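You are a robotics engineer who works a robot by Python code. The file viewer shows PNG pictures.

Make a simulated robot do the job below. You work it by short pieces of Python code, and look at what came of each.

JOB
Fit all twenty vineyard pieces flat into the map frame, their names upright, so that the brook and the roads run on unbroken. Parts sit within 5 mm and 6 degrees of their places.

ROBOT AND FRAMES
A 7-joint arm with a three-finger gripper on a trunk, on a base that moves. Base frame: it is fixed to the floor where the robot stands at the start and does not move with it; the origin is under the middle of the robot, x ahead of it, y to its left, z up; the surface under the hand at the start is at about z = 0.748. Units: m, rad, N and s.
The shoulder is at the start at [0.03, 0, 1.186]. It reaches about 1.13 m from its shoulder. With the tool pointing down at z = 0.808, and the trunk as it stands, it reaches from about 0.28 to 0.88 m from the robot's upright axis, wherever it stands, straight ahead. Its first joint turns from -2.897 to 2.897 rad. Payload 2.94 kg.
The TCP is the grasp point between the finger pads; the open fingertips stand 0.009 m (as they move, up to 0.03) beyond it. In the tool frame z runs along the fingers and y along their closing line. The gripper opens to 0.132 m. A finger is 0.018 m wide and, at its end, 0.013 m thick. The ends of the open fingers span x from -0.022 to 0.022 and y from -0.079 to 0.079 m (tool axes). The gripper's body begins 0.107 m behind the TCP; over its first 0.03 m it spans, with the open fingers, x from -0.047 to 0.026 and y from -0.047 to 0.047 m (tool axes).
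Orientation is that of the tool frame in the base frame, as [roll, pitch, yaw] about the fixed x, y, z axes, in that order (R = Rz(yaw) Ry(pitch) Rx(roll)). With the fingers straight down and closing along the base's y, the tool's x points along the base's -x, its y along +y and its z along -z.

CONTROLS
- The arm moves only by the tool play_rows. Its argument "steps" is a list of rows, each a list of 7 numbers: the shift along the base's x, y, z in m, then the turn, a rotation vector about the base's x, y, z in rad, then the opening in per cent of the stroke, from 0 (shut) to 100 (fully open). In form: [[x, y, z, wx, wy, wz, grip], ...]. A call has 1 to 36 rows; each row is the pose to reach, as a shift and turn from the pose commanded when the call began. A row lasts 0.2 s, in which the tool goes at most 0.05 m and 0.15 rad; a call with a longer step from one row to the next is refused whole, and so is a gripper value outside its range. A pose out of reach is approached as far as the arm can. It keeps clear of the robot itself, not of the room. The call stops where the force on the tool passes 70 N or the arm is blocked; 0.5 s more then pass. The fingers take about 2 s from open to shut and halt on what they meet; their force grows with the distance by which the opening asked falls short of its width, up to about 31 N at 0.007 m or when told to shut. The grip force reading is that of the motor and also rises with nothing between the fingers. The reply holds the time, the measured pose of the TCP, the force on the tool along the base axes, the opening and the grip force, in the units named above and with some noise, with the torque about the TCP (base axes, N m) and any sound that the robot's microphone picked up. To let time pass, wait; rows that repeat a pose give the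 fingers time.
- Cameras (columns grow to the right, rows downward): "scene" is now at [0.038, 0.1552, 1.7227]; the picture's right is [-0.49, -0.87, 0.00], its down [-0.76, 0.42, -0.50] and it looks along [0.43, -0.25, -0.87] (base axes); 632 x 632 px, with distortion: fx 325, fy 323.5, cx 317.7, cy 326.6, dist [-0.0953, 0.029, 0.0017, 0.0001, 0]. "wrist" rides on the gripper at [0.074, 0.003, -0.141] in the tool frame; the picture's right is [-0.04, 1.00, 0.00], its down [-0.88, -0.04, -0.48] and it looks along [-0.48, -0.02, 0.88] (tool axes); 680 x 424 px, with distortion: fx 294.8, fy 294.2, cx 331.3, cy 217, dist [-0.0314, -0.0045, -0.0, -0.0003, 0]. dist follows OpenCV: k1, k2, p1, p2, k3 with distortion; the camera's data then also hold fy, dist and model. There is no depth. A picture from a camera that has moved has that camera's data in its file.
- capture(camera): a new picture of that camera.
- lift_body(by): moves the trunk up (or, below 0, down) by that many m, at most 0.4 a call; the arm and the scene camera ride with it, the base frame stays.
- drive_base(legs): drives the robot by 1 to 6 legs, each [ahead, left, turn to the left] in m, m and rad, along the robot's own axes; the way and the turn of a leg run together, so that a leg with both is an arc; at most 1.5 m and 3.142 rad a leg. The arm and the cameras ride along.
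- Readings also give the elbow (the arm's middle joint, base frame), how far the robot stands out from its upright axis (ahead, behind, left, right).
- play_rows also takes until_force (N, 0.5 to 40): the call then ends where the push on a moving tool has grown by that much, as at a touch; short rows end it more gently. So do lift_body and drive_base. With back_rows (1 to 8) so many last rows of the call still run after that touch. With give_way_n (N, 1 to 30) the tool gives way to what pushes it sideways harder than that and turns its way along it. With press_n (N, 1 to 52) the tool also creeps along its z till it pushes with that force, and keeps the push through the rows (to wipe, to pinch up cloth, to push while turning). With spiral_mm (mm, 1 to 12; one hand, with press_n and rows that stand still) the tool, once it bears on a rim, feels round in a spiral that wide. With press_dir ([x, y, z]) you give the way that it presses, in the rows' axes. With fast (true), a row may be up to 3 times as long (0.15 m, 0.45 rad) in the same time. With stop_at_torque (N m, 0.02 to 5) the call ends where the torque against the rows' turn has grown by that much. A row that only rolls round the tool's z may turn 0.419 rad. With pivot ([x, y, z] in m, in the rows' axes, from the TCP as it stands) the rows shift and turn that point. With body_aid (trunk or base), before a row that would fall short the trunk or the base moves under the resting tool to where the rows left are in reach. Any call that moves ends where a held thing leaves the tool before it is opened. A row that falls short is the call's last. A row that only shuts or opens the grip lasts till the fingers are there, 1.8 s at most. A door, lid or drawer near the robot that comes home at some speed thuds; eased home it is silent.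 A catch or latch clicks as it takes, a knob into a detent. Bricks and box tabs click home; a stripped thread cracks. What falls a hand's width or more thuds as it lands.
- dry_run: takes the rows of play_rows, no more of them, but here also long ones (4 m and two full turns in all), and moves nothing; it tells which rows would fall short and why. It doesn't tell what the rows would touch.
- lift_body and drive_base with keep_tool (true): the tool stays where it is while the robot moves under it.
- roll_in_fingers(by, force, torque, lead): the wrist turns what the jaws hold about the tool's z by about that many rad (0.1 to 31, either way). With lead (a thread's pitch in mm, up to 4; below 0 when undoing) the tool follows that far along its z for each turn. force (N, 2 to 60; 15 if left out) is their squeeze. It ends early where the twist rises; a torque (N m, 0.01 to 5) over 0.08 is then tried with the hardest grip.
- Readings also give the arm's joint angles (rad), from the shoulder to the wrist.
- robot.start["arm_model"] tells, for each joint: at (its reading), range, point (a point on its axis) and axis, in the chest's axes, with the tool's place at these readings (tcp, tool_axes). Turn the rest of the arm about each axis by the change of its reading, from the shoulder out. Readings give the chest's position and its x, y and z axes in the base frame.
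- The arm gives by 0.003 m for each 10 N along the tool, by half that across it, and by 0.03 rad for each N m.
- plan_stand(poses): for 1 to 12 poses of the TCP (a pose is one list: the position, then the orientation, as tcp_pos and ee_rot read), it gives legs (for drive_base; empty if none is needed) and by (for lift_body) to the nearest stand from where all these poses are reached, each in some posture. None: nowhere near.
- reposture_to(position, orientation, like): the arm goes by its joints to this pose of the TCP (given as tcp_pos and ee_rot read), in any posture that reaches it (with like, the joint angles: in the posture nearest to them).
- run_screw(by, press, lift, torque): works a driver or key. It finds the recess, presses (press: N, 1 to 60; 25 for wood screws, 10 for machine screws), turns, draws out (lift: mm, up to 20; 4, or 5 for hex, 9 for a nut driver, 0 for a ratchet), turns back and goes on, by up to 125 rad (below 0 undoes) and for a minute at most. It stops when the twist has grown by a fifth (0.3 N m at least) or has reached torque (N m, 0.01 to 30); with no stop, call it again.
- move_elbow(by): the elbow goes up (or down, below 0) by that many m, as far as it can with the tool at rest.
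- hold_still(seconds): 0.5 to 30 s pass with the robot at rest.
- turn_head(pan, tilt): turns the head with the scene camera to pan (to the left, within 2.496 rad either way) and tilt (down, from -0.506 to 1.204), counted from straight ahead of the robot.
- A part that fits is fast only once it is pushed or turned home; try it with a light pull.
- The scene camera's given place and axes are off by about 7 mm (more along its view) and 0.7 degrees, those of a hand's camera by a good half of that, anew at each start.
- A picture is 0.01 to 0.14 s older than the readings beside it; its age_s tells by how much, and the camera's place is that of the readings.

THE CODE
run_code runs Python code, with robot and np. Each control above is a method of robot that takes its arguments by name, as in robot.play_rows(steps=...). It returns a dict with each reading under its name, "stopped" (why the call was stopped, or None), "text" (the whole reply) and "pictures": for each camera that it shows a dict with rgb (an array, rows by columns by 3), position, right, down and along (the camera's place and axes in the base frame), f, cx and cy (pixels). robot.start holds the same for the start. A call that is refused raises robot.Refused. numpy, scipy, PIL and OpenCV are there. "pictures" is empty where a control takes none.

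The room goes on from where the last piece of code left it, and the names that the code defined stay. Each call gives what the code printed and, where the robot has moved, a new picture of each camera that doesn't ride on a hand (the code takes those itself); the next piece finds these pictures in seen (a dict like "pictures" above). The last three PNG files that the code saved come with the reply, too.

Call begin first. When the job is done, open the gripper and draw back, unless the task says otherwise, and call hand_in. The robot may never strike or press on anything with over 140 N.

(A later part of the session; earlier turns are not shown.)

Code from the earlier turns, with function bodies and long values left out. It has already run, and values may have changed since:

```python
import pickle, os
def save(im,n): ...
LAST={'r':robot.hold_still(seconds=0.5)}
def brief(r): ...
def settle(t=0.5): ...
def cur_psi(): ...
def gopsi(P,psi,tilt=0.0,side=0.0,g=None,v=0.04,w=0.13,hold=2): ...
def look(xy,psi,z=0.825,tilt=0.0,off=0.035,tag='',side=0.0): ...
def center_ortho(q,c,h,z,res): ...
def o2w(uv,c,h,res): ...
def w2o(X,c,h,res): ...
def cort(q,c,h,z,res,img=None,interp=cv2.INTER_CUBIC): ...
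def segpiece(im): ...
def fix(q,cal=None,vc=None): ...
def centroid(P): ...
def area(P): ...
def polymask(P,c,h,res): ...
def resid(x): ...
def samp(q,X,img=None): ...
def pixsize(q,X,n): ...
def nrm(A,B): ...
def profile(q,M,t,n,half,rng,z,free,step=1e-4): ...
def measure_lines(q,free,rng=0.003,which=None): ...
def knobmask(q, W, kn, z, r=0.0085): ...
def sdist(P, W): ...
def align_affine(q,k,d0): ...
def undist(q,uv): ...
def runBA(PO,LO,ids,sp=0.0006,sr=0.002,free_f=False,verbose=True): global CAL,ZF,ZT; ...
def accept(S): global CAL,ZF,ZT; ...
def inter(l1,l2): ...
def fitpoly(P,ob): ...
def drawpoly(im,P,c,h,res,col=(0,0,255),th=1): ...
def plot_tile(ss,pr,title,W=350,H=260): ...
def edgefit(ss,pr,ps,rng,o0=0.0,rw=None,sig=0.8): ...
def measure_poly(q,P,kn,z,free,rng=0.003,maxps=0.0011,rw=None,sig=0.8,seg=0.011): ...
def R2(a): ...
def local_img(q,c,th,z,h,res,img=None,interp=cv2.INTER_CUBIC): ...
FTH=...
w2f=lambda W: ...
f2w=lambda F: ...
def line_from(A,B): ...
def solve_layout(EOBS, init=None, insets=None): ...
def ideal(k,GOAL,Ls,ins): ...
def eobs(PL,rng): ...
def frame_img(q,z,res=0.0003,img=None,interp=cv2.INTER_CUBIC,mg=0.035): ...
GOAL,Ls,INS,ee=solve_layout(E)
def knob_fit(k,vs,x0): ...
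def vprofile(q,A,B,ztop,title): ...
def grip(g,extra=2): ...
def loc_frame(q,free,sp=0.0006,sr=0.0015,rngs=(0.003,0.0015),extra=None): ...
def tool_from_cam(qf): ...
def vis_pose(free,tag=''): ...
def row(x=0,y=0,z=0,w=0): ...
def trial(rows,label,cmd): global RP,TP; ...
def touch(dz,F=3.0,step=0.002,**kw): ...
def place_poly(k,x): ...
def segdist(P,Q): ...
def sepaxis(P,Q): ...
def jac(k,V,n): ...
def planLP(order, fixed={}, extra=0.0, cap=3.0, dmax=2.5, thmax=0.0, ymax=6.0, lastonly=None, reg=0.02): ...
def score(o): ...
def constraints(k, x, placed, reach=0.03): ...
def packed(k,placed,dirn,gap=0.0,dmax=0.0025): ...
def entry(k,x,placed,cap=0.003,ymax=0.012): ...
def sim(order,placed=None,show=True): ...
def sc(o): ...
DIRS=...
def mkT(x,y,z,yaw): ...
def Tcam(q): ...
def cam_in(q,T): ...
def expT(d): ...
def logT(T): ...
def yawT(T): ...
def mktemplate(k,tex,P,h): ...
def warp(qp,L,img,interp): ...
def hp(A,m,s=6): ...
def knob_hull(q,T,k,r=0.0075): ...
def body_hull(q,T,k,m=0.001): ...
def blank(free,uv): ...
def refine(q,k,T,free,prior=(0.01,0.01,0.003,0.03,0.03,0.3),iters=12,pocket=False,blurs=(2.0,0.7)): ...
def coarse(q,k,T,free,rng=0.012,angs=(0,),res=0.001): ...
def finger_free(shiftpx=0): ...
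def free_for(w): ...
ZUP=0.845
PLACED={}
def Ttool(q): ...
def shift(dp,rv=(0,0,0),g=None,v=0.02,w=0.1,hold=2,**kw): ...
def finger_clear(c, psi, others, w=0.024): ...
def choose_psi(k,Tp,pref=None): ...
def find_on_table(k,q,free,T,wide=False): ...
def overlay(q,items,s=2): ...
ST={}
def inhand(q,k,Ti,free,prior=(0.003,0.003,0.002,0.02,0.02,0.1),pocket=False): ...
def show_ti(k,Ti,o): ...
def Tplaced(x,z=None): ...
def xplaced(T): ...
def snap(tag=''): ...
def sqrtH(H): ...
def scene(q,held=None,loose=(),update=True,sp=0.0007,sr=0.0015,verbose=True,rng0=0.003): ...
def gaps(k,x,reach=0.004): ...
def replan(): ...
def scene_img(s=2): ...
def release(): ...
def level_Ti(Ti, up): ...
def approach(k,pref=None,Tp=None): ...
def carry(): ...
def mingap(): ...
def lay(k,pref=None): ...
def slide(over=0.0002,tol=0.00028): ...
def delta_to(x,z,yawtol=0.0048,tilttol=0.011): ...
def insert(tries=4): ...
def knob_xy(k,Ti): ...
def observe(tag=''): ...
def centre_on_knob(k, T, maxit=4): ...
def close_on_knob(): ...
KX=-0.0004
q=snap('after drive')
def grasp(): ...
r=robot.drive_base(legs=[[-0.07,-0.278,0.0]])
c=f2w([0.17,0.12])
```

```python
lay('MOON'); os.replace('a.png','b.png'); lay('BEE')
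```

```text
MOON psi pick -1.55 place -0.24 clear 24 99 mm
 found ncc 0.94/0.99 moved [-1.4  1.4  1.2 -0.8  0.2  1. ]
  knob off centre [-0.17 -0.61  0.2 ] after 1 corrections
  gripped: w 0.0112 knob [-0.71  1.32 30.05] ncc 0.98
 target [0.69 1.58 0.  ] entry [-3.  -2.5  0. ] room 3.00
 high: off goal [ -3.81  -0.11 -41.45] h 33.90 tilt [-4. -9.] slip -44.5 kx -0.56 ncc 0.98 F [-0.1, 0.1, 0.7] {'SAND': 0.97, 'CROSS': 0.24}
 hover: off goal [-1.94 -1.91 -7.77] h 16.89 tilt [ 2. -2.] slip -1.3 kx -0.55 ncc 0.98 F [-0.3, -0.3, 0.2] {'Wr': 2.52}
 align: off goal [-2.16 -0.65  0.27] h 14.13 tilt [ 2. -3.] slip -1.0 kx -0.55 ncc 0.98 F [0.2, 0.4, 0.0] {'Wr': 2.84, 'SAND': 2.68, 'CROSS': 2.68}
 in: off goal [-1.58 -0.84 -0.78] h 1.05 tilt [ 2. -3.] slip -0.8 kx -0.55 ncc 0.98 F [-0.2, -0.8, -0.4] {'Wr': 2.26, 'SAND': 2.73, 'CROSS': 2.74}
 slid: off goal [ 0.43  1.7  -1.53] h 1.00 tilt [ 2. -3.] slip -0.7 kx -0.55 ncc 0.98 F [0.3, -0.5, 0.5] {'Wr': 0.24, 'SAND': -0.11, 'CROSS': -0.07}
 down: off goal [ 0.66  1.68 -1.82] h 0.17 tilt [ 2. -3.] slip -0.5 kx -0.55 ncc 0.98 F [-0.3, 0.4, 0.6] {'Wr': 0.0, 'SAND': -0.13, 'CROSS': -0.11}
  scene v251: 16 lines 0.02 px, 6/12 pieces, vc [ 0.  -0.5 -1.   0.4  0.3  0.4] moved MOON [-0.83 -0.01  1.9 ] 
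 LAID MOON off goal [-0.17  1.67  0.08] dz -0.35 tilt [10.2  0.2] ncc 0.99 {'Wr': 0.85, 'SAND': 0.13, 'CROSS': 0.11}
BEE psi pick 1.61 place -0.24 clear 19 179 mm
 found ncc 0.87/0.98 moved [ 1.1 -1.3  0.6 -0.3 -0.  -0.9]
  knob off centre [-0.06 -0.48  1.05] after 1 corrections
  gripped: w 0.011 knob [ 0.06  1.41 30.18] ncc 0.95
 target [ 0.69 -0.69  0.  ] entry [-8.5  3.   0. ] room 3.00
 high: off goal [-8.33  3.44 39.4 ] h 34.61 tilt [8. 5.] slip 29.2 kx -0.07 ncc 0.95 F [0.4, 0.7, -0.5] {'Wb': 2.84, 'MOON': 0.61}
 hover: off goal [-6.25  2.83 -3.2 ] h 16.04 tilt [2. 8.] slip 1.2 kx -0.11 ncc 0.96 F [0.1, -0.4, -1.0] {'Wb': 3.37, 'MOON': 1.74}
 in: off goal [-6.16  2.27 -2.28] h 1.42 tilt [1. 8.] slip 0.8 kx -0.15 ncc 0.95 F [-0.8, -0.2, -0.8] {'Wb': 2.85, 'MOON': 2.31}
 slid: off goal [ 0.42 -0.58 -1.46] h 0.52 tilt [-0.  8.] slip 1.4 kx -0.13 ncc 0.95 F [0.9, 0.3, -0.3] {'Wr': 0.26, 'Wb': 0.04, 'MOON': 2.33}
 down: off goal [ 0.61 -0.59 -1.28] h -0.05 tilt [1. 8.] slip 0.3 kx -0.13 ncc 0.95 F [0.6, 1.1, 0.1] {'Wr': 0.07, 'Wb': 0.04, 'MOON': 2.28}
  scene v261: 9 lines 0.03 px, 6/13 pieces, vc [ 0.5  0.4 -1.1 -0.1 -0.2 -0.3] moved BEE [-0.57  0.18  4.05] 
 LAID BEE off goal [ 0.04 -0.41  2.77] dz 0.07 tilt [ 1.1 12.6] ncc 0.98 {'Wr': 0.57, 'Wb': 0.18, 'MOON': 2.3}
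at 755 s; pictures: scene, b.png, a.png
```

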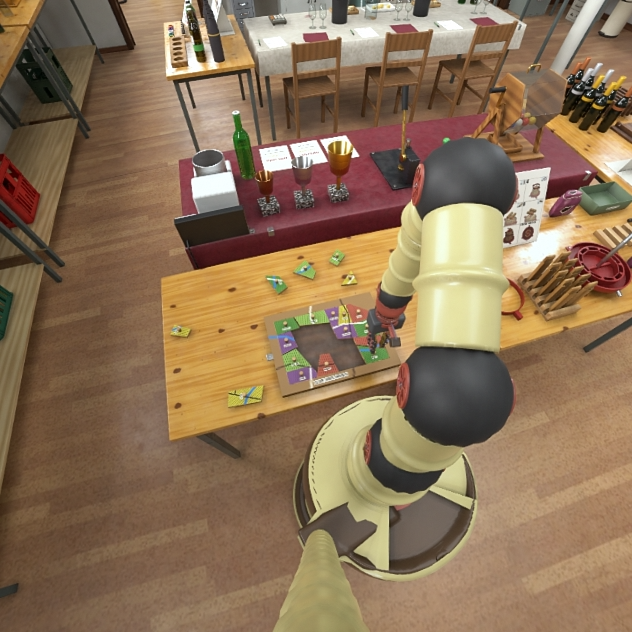

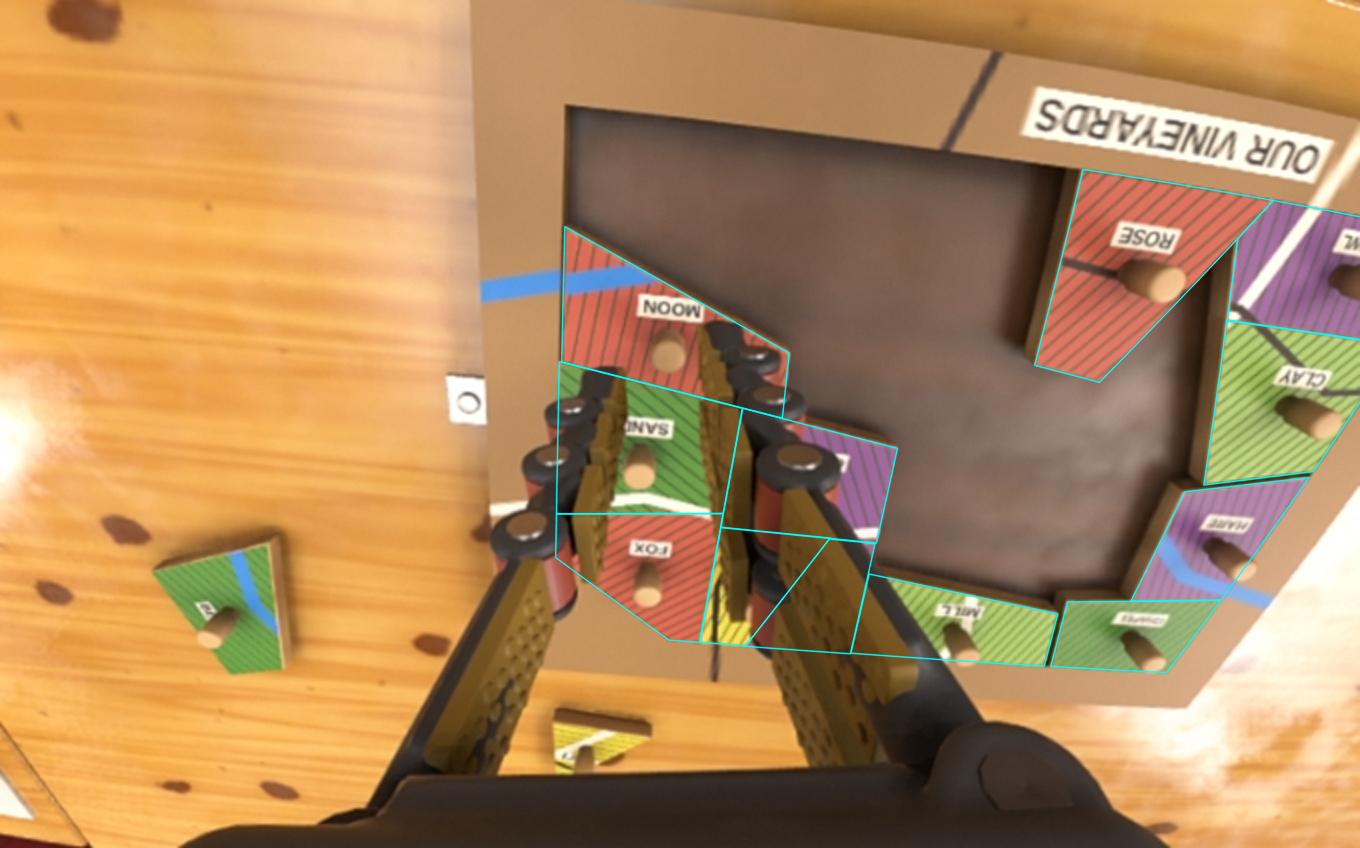

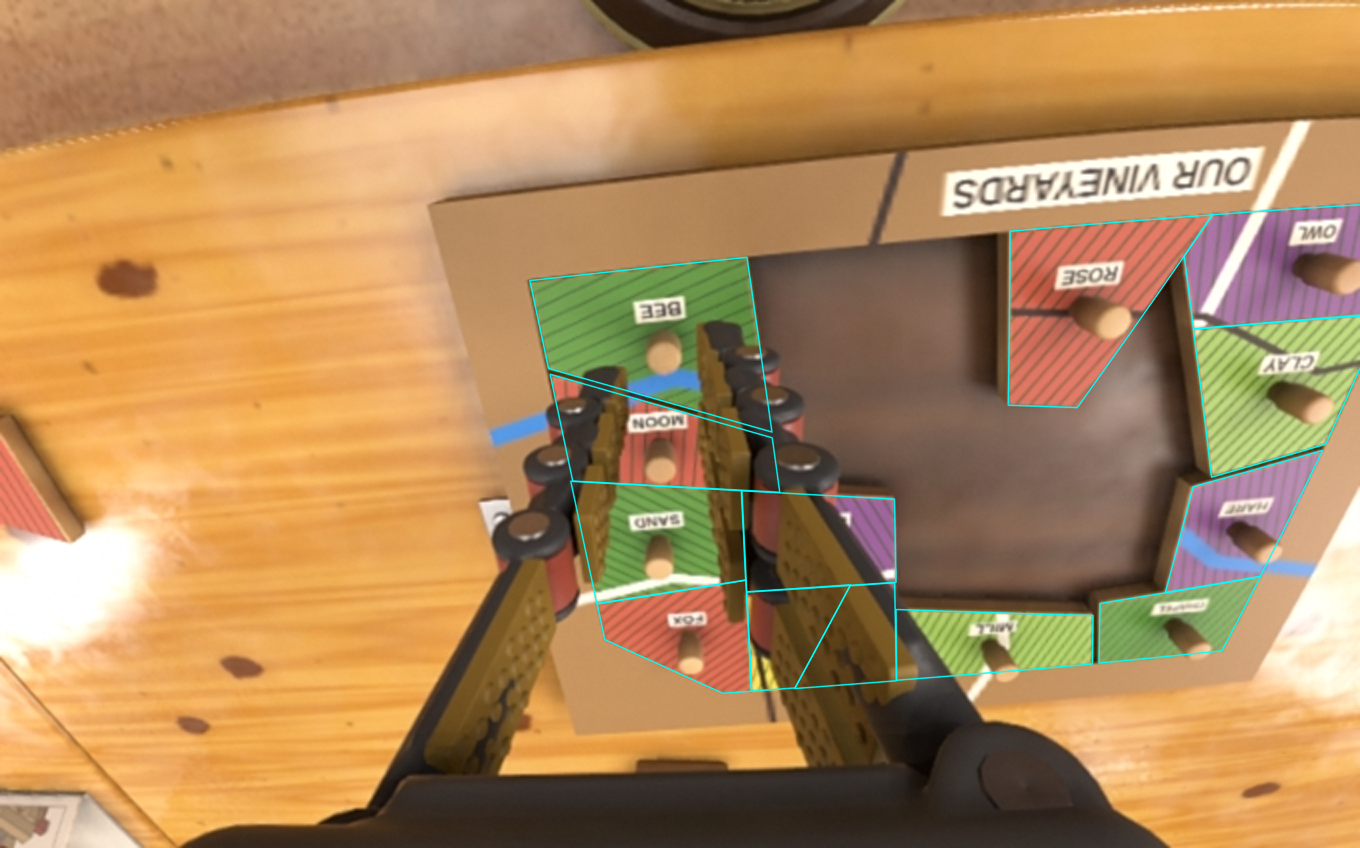

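```python
REST=['SUN','PLUM','WELL','STONE','HILL','LIME','LARK']; sim(REST,PLACED)
def nudge(dirn,steps=3,F0=2.5,st=0.0007):
    u=np.array(dirn,float); u/=np.linalg.norm(u); d=R2(FTH)@u
    for i in range(steps):
        if -np.array(LAST['r']['force'][:2])@d>F0: break
        shift([d[0]*st,d[1]*st,0]); observe('nudge')
def lay(k,pref=None,push=None):
    approach(k,pref); grasp(); carry(); insert(); slide()
    if push is not None: nudge(push)
    release(); save(scene_img(),'a.png')
lay('SUN',push=(1,0.1))
print({k:np.round((PLACED[k]-GOAL[k])*1e3,2).tolist() for k in PLACED})
```

```text
SUN [0.15 1.91] [-12.   -0.3] 2.34
PLUM [-1.66 -0.64] [-0.3 12. ] 1.67
WELL [ 1.   -1.43] [-3.3  3.4] 3.0
STONE [-1.21  1.2 ] [ 3.3 -2.6] 3.0
HILL [-1.58  1.6 ] [ 2.  -1.8] 1.52
LIME [-0.97 -0.98] [0.  7.3] 3.0
LARK [0. 0.] [0.  0.3] 1.56
SUN psi pick -2.00 place -0.24 clear 29 299 mm
 found ncc 0.92/0.98 moved [ 0.3 -0.9 -0.  -1.3 -2.3 -0.2]
  knob off centre [0.28 0.24 0.08] after 1 corrections
  gripped: w 0.0113 knob [-0.45  1.37 30.  ] ncc 0.97
  regrip
  knob off centre [-0.09 -0.21 -0.23] after 0 corrections
  gripped: w 0.0112 knob [ 0.18  1.38 30.34] ncc 0.97
 target [0.2  1.95 0.  ] entry [-12.   -0.3   0. ] room 2.34
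 high: off goal [-9.43  1.75  4.19] h 35.11 tilt [ 6. -8.] slip 5.8 kx 0.12 ncc 0.97 F [-0.5, 0.3, -0.3] {'Wb': 2.36, 'CROSS': 1.78}
 hover: off goal [-11.87   1.03   4.69] h 15.62 tilt [ 6. -8.] slip 0.7 kx 0.13 ncc 0.97 F [0.6, 0.1, -1.1] {'Wb': 1.63, 'CROSS': 2.74}
 in: off goal [-12.14   1.14   5.42] h 1.32 tilt [ 6. -8.] slip 0.8 kx 0.13 ncc 0.97 F [0.2, 0.2, -1.2] {'Wb': 1.73, 'CROSS': 2.68}
 slid: off goal [-0.23  2.17  6.13] h 0.99 tilt [ 1. -5.] slip 1.1 kx 0.13 ncc 0.97 F [-1.5, 0.1, -0.6] {'Wb': 2.73, 'CROSS': -0.1, 'MOON': 0.84, 'BEE': 0.29}
 slid: off goal [ 0.59  2.03 -0.78] h 0.08 tilt [ 2. -4.] slip 2.2 kx 0.13 ncc 0.97 F [-0.2, -1.0, -0.3] {'Wb': 2.69, 'CROSS': -0.03, 'MOON': 0.37, 'BEE': 0.04}
 nudge: off goal [1.14 1.88 0.26] h 0.09 tilt [ 2. -5.] slip 0.9 kx 0.14 ncc 0.97 F [0.9, 1.0, 1.7] {'Wb': 2.56, 'CROSS': 0.01, 'MOON': 0.36, 'BEE': -0.03}
 nudge: off goal [1.17 1.81 0.17] h 0.11 tilt [ 2. -5.] slip 0.3 kx 0.14 ncc 0.97 F [0.8, 1.0, 1.0] {'Wb': 2.49, 'CROSS': 0.09, 'MOON': 0.37, 'BEE': -0.03}
 nudge: off goal [ 1.25  1.87 -1.27] h 0.12 tilt [ 2. -6.] slip 0.2 kx 0.14 ncc 0.97 F [0.4, 2.6, 2.0] {'Wb': 2.52, 'CROSS': 0.03, 'MOON': 0.33, 'BEE': -0.06}
  scene v276: 15 lines 0.03 px, 13/14 pieces, vc [ 1.3 -0.5 -1.5  0.   0.6  0.3] moved SUN [-0.07  0.02  0.17] 
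 LAID SUN off goal [ 1.18  1.89 -1.1 ] dz -0.42 tilt [1.3 8.7] ncc 0.99 {'Wb': 2.55, 'CROSS': 0.01, 'MOON': 0.4, 'BEE': -0.06}
{'CHAPEL': [-0.83, 0.84, -2.09], 'OWL': [-0.69, -0.49, -0.95], 'FOX': [0.88, 0.61, -0.42], 'OAK': [1.34, 0.63, 1.75], 'BROOK': [1.86, 1.06, 0.07], 'MILL': [2.26, 0.78, -4.97], 'HARE': [-0.68, 1.29, -1.98], 'ROSE': [-1.2, -0.69, -3.26], 'SAND': [1.07, 1.16, -2.27], 'CLAY': [-0.67, -1.21, 7.07], 'CROSS': [1.4, 1.42, -4.8], 'MOON': [1.13, 1.56, -0.11], 'BEE': [0.85, -0.42, -4.03], 'SUN': [1.18, 1.89, -1.1]}
at 799 s; pictures: scene, a.png
```

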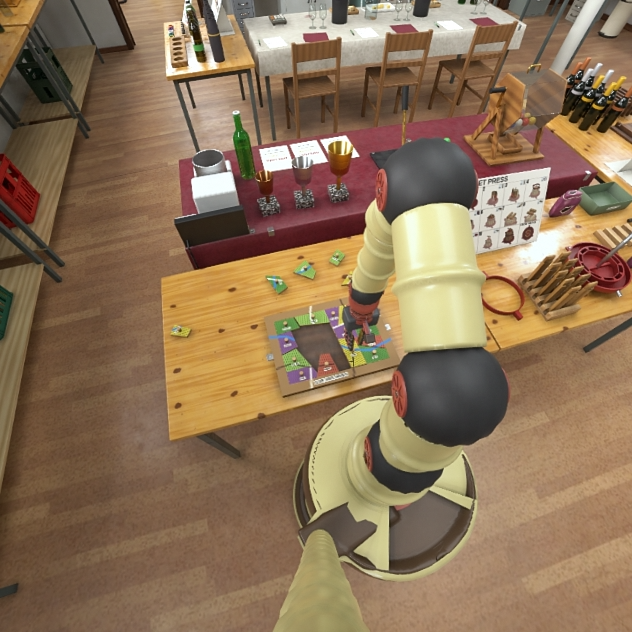

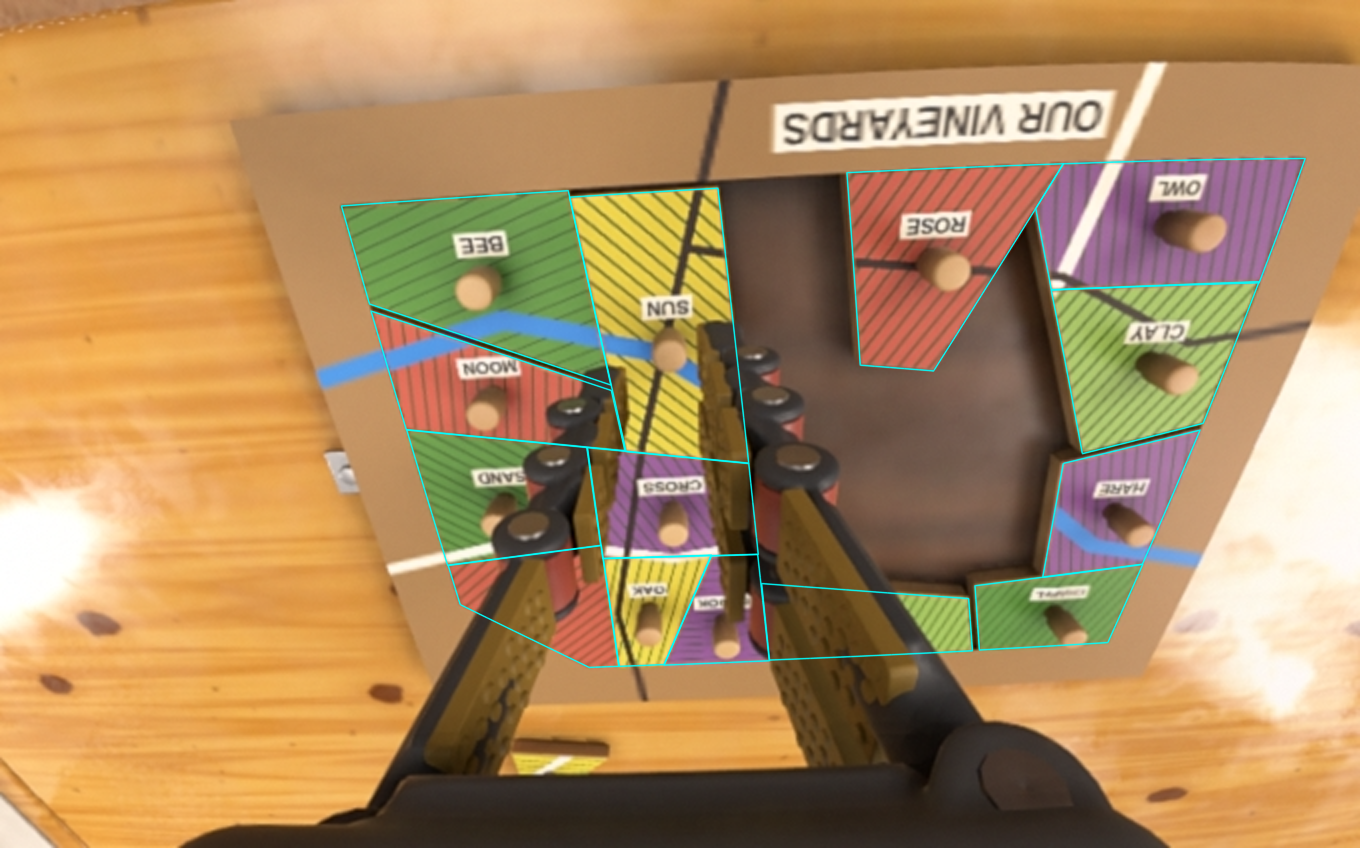

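```python
DIRS['PLUM']=(0,-1)
lay('PLUM'); os.replace('a.png','b.png'); lay('WELL')
```

```text
PLUM psi pick -1.16 place -0.24 clear 11 76 mm
 found ncc 0.81/0.99 moved [-0.2  1.5 -0.1 -1.4 -2.1 -0.8]
  knob off centre [0.34 0.39 0.59] after 1 corrections
  gripped: w 0.0115 knob [-0.    1.36 30.06] ncc 0.97
  regrip
  knob off centre [ 0.34 -0.    0.3 ] after 0 corrections
  gripped: w 0.0112 knob [-2.000e-02  1.330e+00  3.072e+01] ncc 0.97
 target [ 0.   -0.69  0.  ] entry [-1.4 12.   0. ] room 2.09
 high: off goal [-1.39 13.65  2.2 ] h 35.25 tilt [-5. 11.] slip 0.2 kx -0.02 ncc 0.96 F [0.1, 0.1, 0.0] {'ROSE': 2.46, 'SUN': 1.75}
 hover: off goal [-0.96 11.44  1.77] h 15.24 tilt [3. 7.] slip -0.2 kx -0.04 ncc 0.96 F [0.1, 0.3, -0.2] {'ROSE': 2.52, 'SUN': 1.57}
 in: off goal [-0.6  11.04  1.97] h 0.98 tilt [3. 7.] slip 0.2 kx -0.03 ncc 0.96 F [0.4, 0.2, -0.7] {'ROSE': 2.8, 'SUN': 1.26}
 slid: off goal [-0.89  0.43  1.87] h 0.94 tilt [3. 7.] slip -0.0 kx -0.04 ncc 0.96 F [-0.3, -0.2, 0.0] {'Wb': 1.09, 'ROSE': 0.79, 'SUN': 2.66}
 slid: off goal [-0.06 -0.82  2.18] h 1.02 tilt [2. 8.] slip 0.1 kx -0.05 ncc 0.96 F [1.2, -0.1, 0.3] {'Wb': -0.17, 'ROSE': 1.38, 'SUN': 1.98}
 down: off goal [ 0.18 -0.84  2.25] h 0.10 tilt [-1.  8.] slip 0.0 kx -0.06 ncc 0.96 F [2.3, -0.1, 0.9] {'Wb': -0.19, 'ROSE': 1.63, 'SUN': 1.73}
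  scene v289: 13 lines 0.03 px, 14/15 pieces, vc [ 0.8 -0.6  0.3 -0.6 -0.2  2.8] moved PLUM [-0.08  0.01 -0.78] 
 LAID PLUM off goal [ 0.1  -0.83  1.47] dz 0.12 tilt [ 1.7 -3.7] ncc 0.99 {'Wb': -0.17, 'ROSE': 1.6, 'SUN': 1.83}
WELL psi pick -2.62 place -0.24 clear 31 80 mm
 found ncc 0.94/0.99 moved [-0.3  0.8  0.2 -0.7 -0.7 -0.2]
  knob off centre [-0.07 -0.   -0.24] after 1 corrections
  gripped: w 0.0111 knob [-0.23  1.24 29.68] ncc 0.98
 target [ 2.14 -1.61  0.  ] entry [-3.4  3.5  0. ] room 3.00
 high: off goal [-2.77  1.61  4.96] h 37.36 tilt [ 7. -6.] slip 4.2 kx -0.21 ncc 0.97 F [-0.4, -0.5, -0.4] {'ROSE': 2.39, 'PLUM': 2.71}
 hover: off goal [-0.25  2.9   5.69] h 15.76 tilt [ 1. -2.] slip 0.8 kx -0.21 ncc 0.97 F [-0.7, 0.6, -0.8] {'CROSS': 2.0, 'SUN': 1.66}
 in: off goal [-2.06  2.45  6.57] h 0.75 tilt [ 1. -2.] slip 1.0 kx -0.21 ncc 0.97 F [0.3, 0.2, 0.0] {'ROSE': 3.27, 'SUN': 3.47}
 slid: off goal [ 2.2  -1.41  0.88] h 0.11 tilt [ 1. -2.] slip 2.4 kx -0.21 ncc 0.97 F [1.0, 1.1, 1.0] {'ROSE': 0.24, 'CROSS': 0.06, 'SUN': -0.1, 'PLUM': 0.37}
  scene v298: 8 lines 0.02 px, 16/16 pieces, vc [-0.6 -0.7 -0.5 -2.1 -0.3  0.9] moved WELL [-0.02  0.01 -0.24] 
 LAID WELL off goal [ 2.19 -1.39  0.64] dz -0.18 tilt [-3.4 -3.4] ncc 0.99 {'ROSE': 0.28, 'CROSS': 0.06, 'SUN': -0.08, 'PLUM': 0.39}
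at 877 s; pictures: scene, b.png, a.png
```

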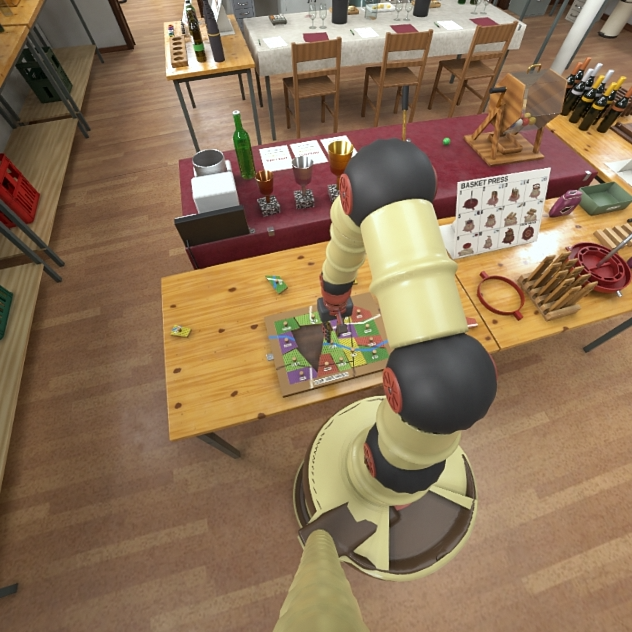

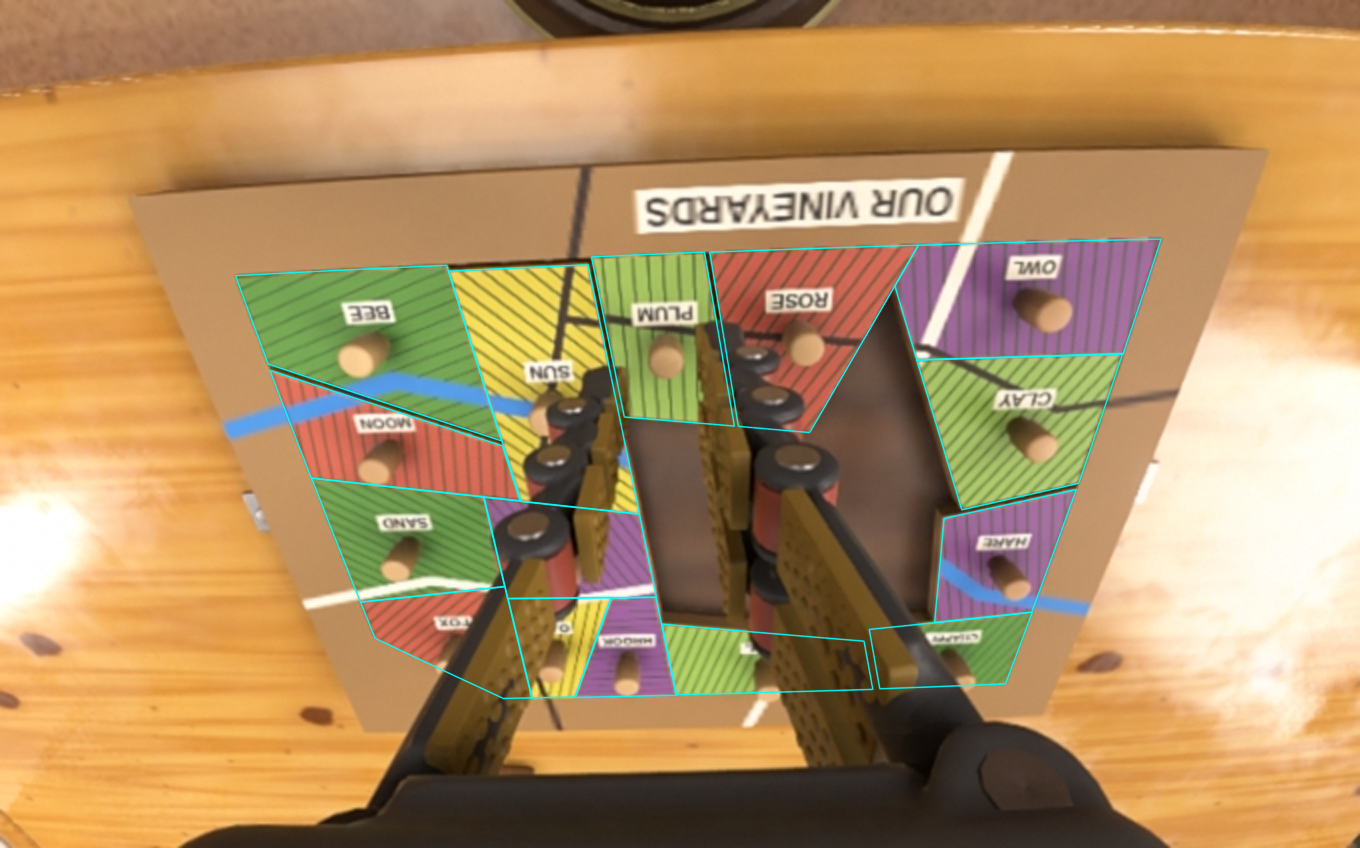

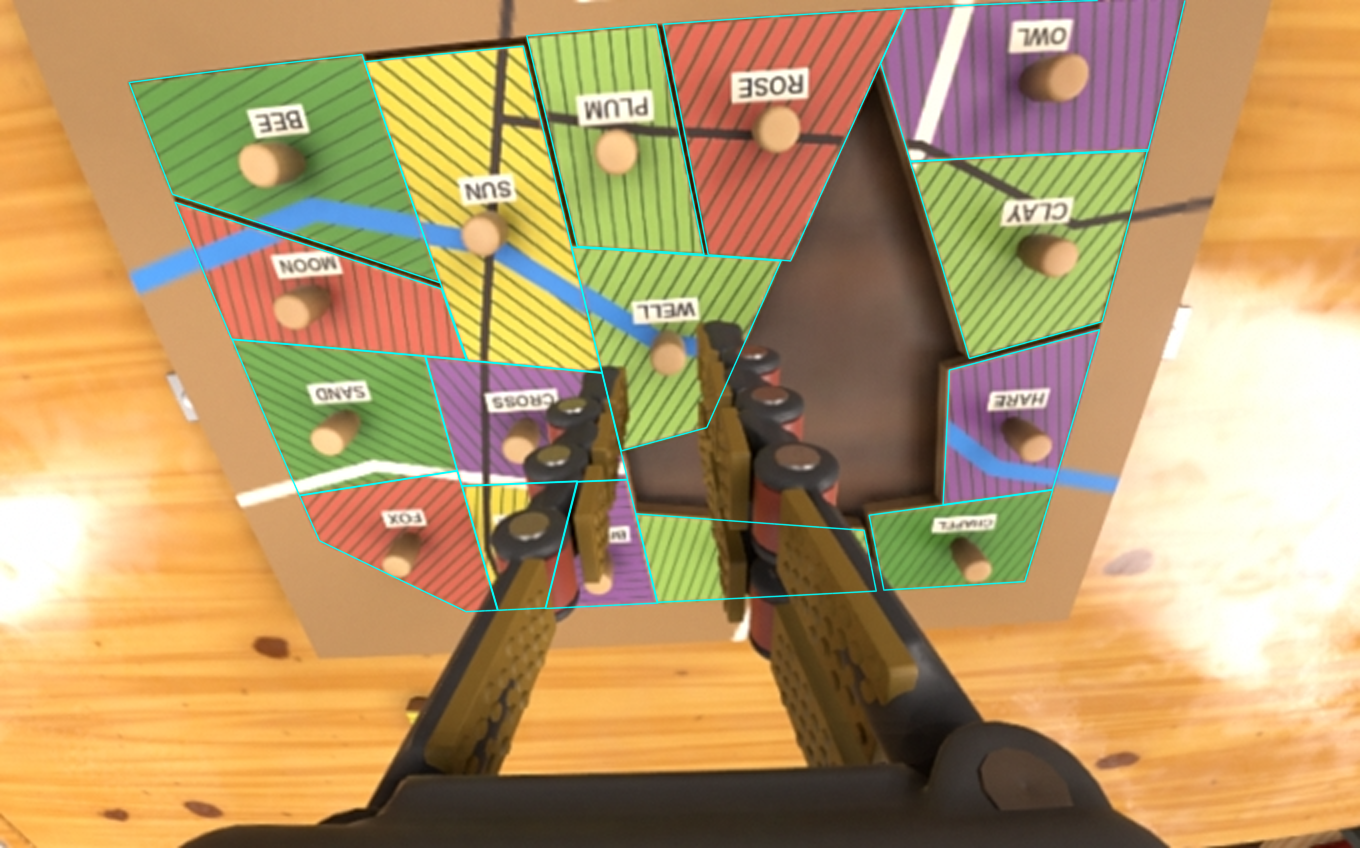

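```python
import itertools
res=[]
for o in itertools.permutations(['STONE','HILL','LIME','LARK']):
    for dh,dl,dk,ds in itertools.product([(1,1),(-1,1),(0,1)],[(0,-1),(1,-1)],[(0,0),(0,-1),(1,-1),(-1,-1),(0,1)],[(-1,1)]):
        DIRS.update(HILL=dh,LIME=dl,LARK=dk,STONE=ds)
        try: c=sim(list(o),PLACED,False)
        except Exception: continue
        res.append((round(min(c),2),round(sum(c),2),o,dh,dl,dk,np.round(c,2).tolist()))
res.sort(key=lambda t:(-t[0],-t[1]))
for t in res[:12]: print(t)
print([t for t in res if t[2]==('HILL','STONE','LIME','LARK')][:4])
```

```text
(np.float64(1.61), np.float64(9.23), ('STONE', 'HILL', 'LIME', 'LARK'), (-1, 1), (0, -1), (0, 0), [3.0, 1.63, 3.0, 1.61])
(np.float64(1.61), np.float64(9.23), ('STONE', 'HILL', 'LIME', 'LARK'), (-1, 1), (0, -1), (0, -1), [3.0, 1.63, 3.0, 1.61])
(np.float64(1.61), np.float64(9.23), ('STONE', 'HILL', 'LIME', 'LARK'), (-1, 1), (0, -1), (-1, -1), [3.0, 1.63, 3.0, 1.61])
(np.float64(1.61), np.float64(9.23), ('STONE', 'HILL', 'LIME', 'LARK'), (-1, 1), (1, -1), (0, 0), [3.0, 1.63, 3.0, 1.61])
(np.float64(1.61), np.float64(9.23), ('STONE', 'HILL', 'LIME', 'LARK'), (-1, 1), (1, -1), (0, -1), [3.0, 1.63, 3.0, 1.61])
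(np.float64(1.61), np.float64(9.23), ('STONE', 'HILL', 'LIME', 'LARK'), (-1, 1), (1, -1), (-1, -1), [3.0, 1.63, 3.0, 1.61])
(np.float64(1.61), np.float64(9.23), ('STONE', 'HILL', 'LIME', 'LARK'), (0, 1), (0, -1), (0, 0), [3.0, 1.63, 3.0, 1.61])
(np.float64(1.61), np.float64(9.23), ('STONE', 'HILL', 'LIME', 'LARK'), (0, 1), (0, -1), (0, -1), [3.0, 1.63, 3.0, 1.61])
(np.float64(1.61), np.float64(9.23), ('STONE', 'HILL', 'LIME', 'LARK'), (0, 1), (0, -1), (-1, -1), [3.0, 1.63, 3.0, 1.61])
(np.float64(1.61), np.float64(9.23), ('STONE', 'HILL', 'LIME', 'LARK'), (0, 1), (1, -1), (0, 0), [3.0, 1.63, 3.0, 1.61])
(np.float64(1.61), np.float64(9.23), ('STONE', 'HILL', 'LIME', 'LARK'), (0, 1), (1, -1), (0, -1), [3.0, 1.63, 3.0, 1.61])
(np.float64(1.61), np.float64(9.23), ('STONE', 'HILL', 'LIME', 'LARK'), (0, 1), (1, -1), (-1, -1), [3.0, 1.63, 3.0, 1.61])
[(np.float64(1.26), np.float64(8.53), ('HILL', 'STONE', 'LIME', 'LARK'), (1, 1), (0, -1), (0, -1), [1.63, 2.65, 3.0, 1.26]), (np.float64(1.26), np.float64(8.53), ('HILL', 'STONE', 'LIME', 'LARK'), (1, 1), (0, -1), (-1, -1), [1.63, 2.65, 3.0, 1.26]), (np.float64(1.26), np.float64(8.53), ('HILL', 'STONE', 'LIME', 'LARK'), (1, 1), (1, -1), (0, -1), [1.63, 2.65, 3.0, 1.26]), (np.float64(1.26), np.float64(8.53), ('HILL', 'STONE', 'LIME', 'LARK'), (1, 1), (1, -1), (-1, -1), [1.63, 2.65, 3.0, 1.26])]
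at 877 s; pictures: none, as the robot has not moved
```

```python
DIRS.update(HILL=(0,1),LIME=(0,-1),LARK=(0,0),STONE=(-1,1))
lay('STONE')
```

```text
STONE psi pick 2.97 place -1.09 clear 10 342 mm
 found ncc 0.95/0.99 moved [ 0.6  0.7 -0.1 -1.1  0.2 -1.2]
  knob off centre [0.15 0.49 0.23] after 1 corrections
  gripped: w 0.0113 knob [-0.34  1.2  29.48] ncc 0.97
  regrip
  knob off centre [ 0.09  0.36 -0.33] after 1 corrections
  gripped: w 0.0114 knob [-0.06  1.2  29.1 ] ncc 0.97
  regrip
  knob off centre [ 0.17  0.27 -0.18] after 2 corrections
  gripped: w 0.0106 knob [-0.55  1.24 29.92] ncc 0.97
 target [-1.12  1.31  0.  ] entry [ 3.4 -2.7  0. ] room 3.00
 high: off goal [ 1.15 -1.84 20.27] h 36.23 tilt [-3.  0.] slip 17.6 kx -0.66 ncc 0.97 F [-0.3, -0.5, 0.0] {'CHAPEL': 3.1, 'HARE': 1.25}
 hover: off goal [ 3.14 -1.45 -0.75] h 14.80 tilt [-1.  2.] slip 1.7 kx -0.69 ncc 0.97 F [0.1, 0.0, 0.3] {'CHAPEL': 3.16}
 in: off goal [ 3.85 -1.38  0.58] h 1.82 tilt [-1.  1.] slip 1.4 kx -0.72 ncc 0.97 F [-0.5, -0.8, -1.0] {'CHAPEL': 3.13}
 slid: off goal [-0.9   1.34  5.43] h 0.74 tilt [0. 2.] slip 5.1 kx -0.77 ncc 0.97 F [-1.0, -2.2, -0.2] {'CHAPEL': -0.08, 'HARE': 0.13}
 slid: off goal [-0.9   1.38  5.56] h 0.47 tilt [1. 2.] slip 0.2 kx -0.78 ncc 0.97 F [-3.3, -1.7, 0.8] {'CHAPEL': -0.1, 'HARE': 0.13}
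 slid: off goal [-0.9   1.34  5.34] h 0.25 tilt [-1. -2.] slip 7.3 kx -0.84 ncc 0.97 F [-0.9, -3.1, 0.7] {'CHAPEL': -0.08, 'HARE': 0.15}
 slid: off goal [-0.95  1.39  5.8 ] h 0.35 tilt [ 2. -1.] slip 0.8 kx -0.85 ncc 0.97 F [-3.3, -3.7, 0.3] {'CHAPEL': -0.11, 'HARE': 0.12}
  scene v317: 8 lines 0.02 px, 13/17 pieces, vc [ 0.2 -1.5 -0.3 -0.8  1.3  0.3] moved STONE [-0.23 -0.29 -3.96] 
 LAID STONE off goal [-1.18  1.1   1.84] dz 0.33 tilt [  5.6 -10. ] ncc 0.99 {'CHAPEL': 0.15, 'HARE': -0.06}
at 936 s; pictures: scene, a.png
```

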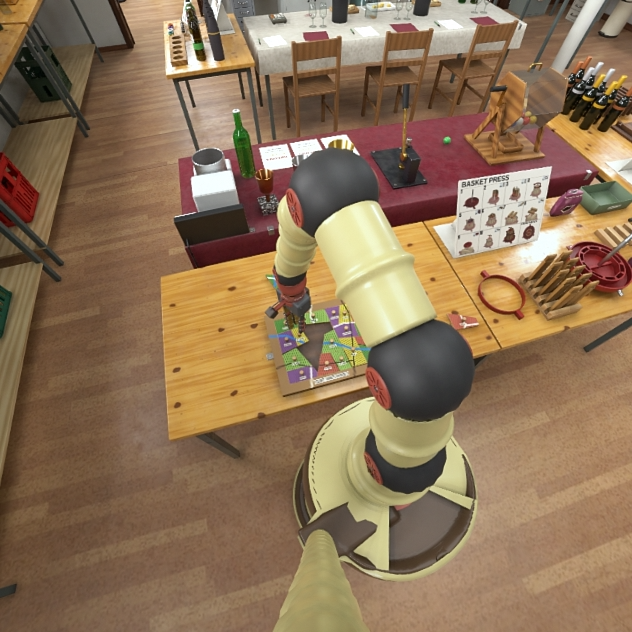

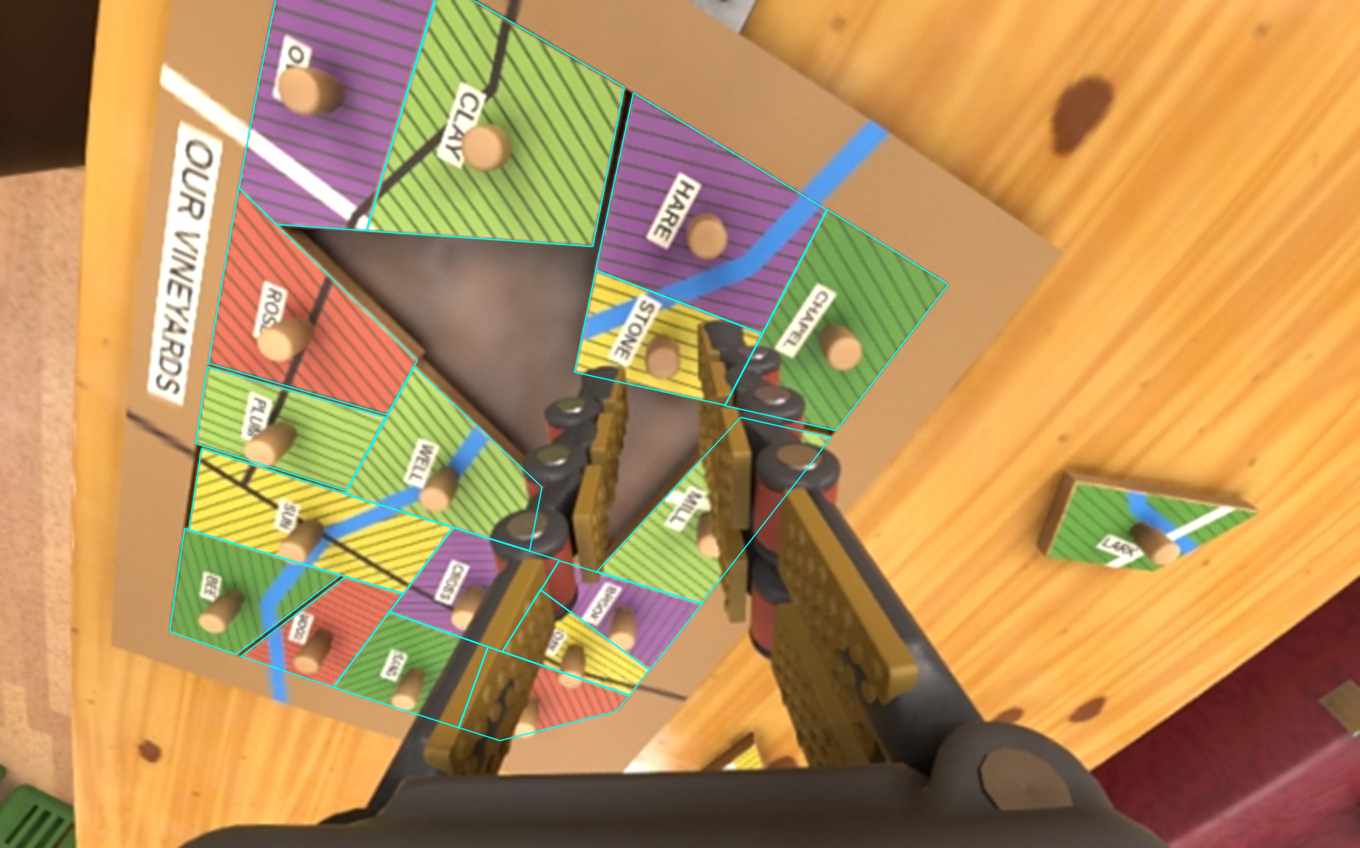

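```python
approach('HILL'); grasp(); carry(); save(scene_img(),'a.png')
```

```text
HILL psi pick -0.53 place -0.24 clear 20 384 mm
 found ncc 0.93/0.99 moved [ 0.8 -0.7  1.3 -0.2  1.8 -0.8]
  knob off centre [-0.18 -0.28 -0.78] after 3 corrections
  gripped: w 0.0114 knob [-1.62  1.37 29.09] ncc 0.99
  regrip
  knob off centre [-0.06 -0.31  0.12] after 4 corrections
  gripped: w 0.0112 knob [-0.11  1.51 30.05] ncc 0.99
 target [-1.67  1.79  0.  ] entry [ 2.3 -2.1  0. ] room 1.69
 high: off goal [-0.91 -0.2   0.72] h 36.31 tilt [7. 9.] slip 0.0 kx -0.15 ncc 0.99 F [-0.2, -0.2, 0.0] {'CHAPEL': 0.16, 'BROOK': 3.48, 'MILL': 1.81, 'CROSS': 3.16, 'WELL': 2.48, 'STONE': 0.45}
 hover: off goal [ 1.83 -0.18  0.81] h 14.69 tilt [4. 1.] slip 0.2 kx -0.13 ncc 0.99 F [-0.2, 0.7, -1.0] {'CHAPEL': 2.79, 'BROOK': 0.74, 'MILL': 1.35, 'CROSS': 0.41, 'WELL': 1.86, 'STONE': 3.12}
at 974 s; pictures: scene, a.png
```

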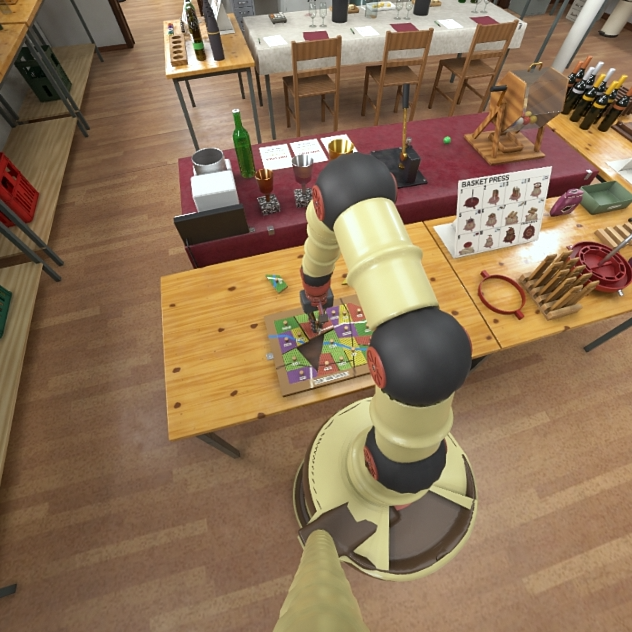

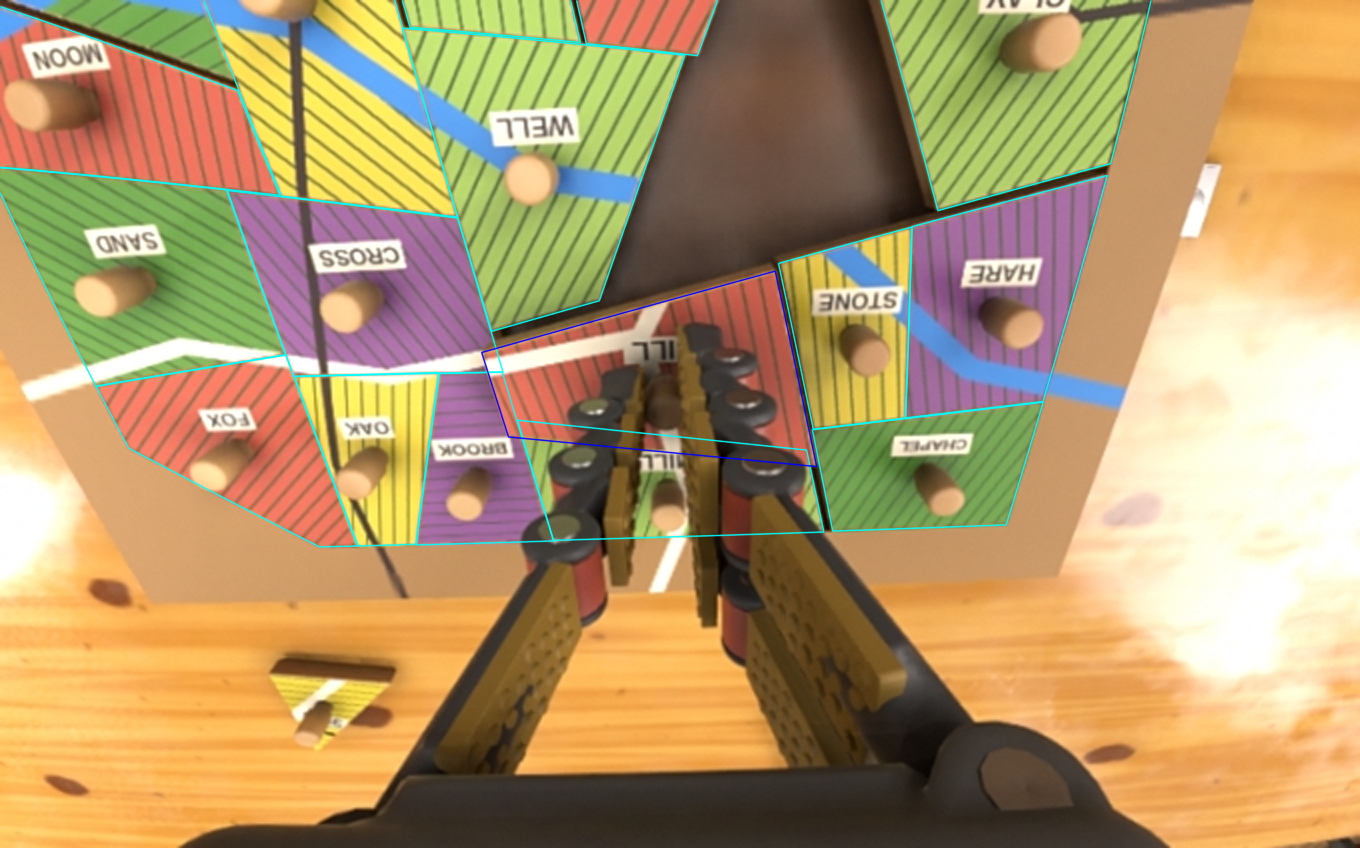

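```python
insert(); slide(); release(); save(scene_img(),'a.png'); sim(['LIME','LARK'],PLACED)
```

```text
align: off goal [ 0.5  -0.51  0.84] h 15.00 tilt [4. 1.] slip 0.0 kx -0.14 ncc 0.99 F [-0.7, 0.8, -0.6] {'CHAPEL': 1.44, 'BROOK': 2.09, 'MILL': 1.89, 'CROSS': 1.75, 'WELL': 1.85, 'STONE': 1.75}
 in: off goal [0.85 0.74 0.87] h 1.63 tilt [4. 1.] slip 0.0 kx -0.15 ncc 0.99 F [-1.2, -0.1, 0.1] {'CHAPEL': 2.11, 'BROOK': 1.59, 'MILL': 0.59, 'CROSS': 1.25, 'WELL': 2.98, 'STONE': 2.43}
 slid: off goal [-1.41  1.68 -0.17] h 0.33 tilt [5. 1.] slip 0.1 kx -0.14 ncc 0.99 F [-1.2, 0.0, 0.0] {'CHAPEL': 0.25, 'MILL': 0.05, 'CROSS': 3.42, 'STONE': 0.47}
  scene v335: 8 lines 0.06 px, 17/18 pieces, vc [ 0.4  1.3 -1.   1.2  0.3  0.8] moved HILL [-0.27  0.19 -2.94] 
 LAID HILL off goal [-1.68  1.86 -3.11] dz 0.42 tilt [-12.1  -2.2] ncc 0.99 {'CHAPEL': 0.14, 'BROOK': 3.92, 'MILL': 0.05, 'CROSS': 3.72, 'STONE': 0.17}
LIME [-0.83 -1.13] [0.  7.3] 3.0
LARK [0. 0.] [0.  0.2] 1.61
at 984 s; pictures: scene, a.png
```

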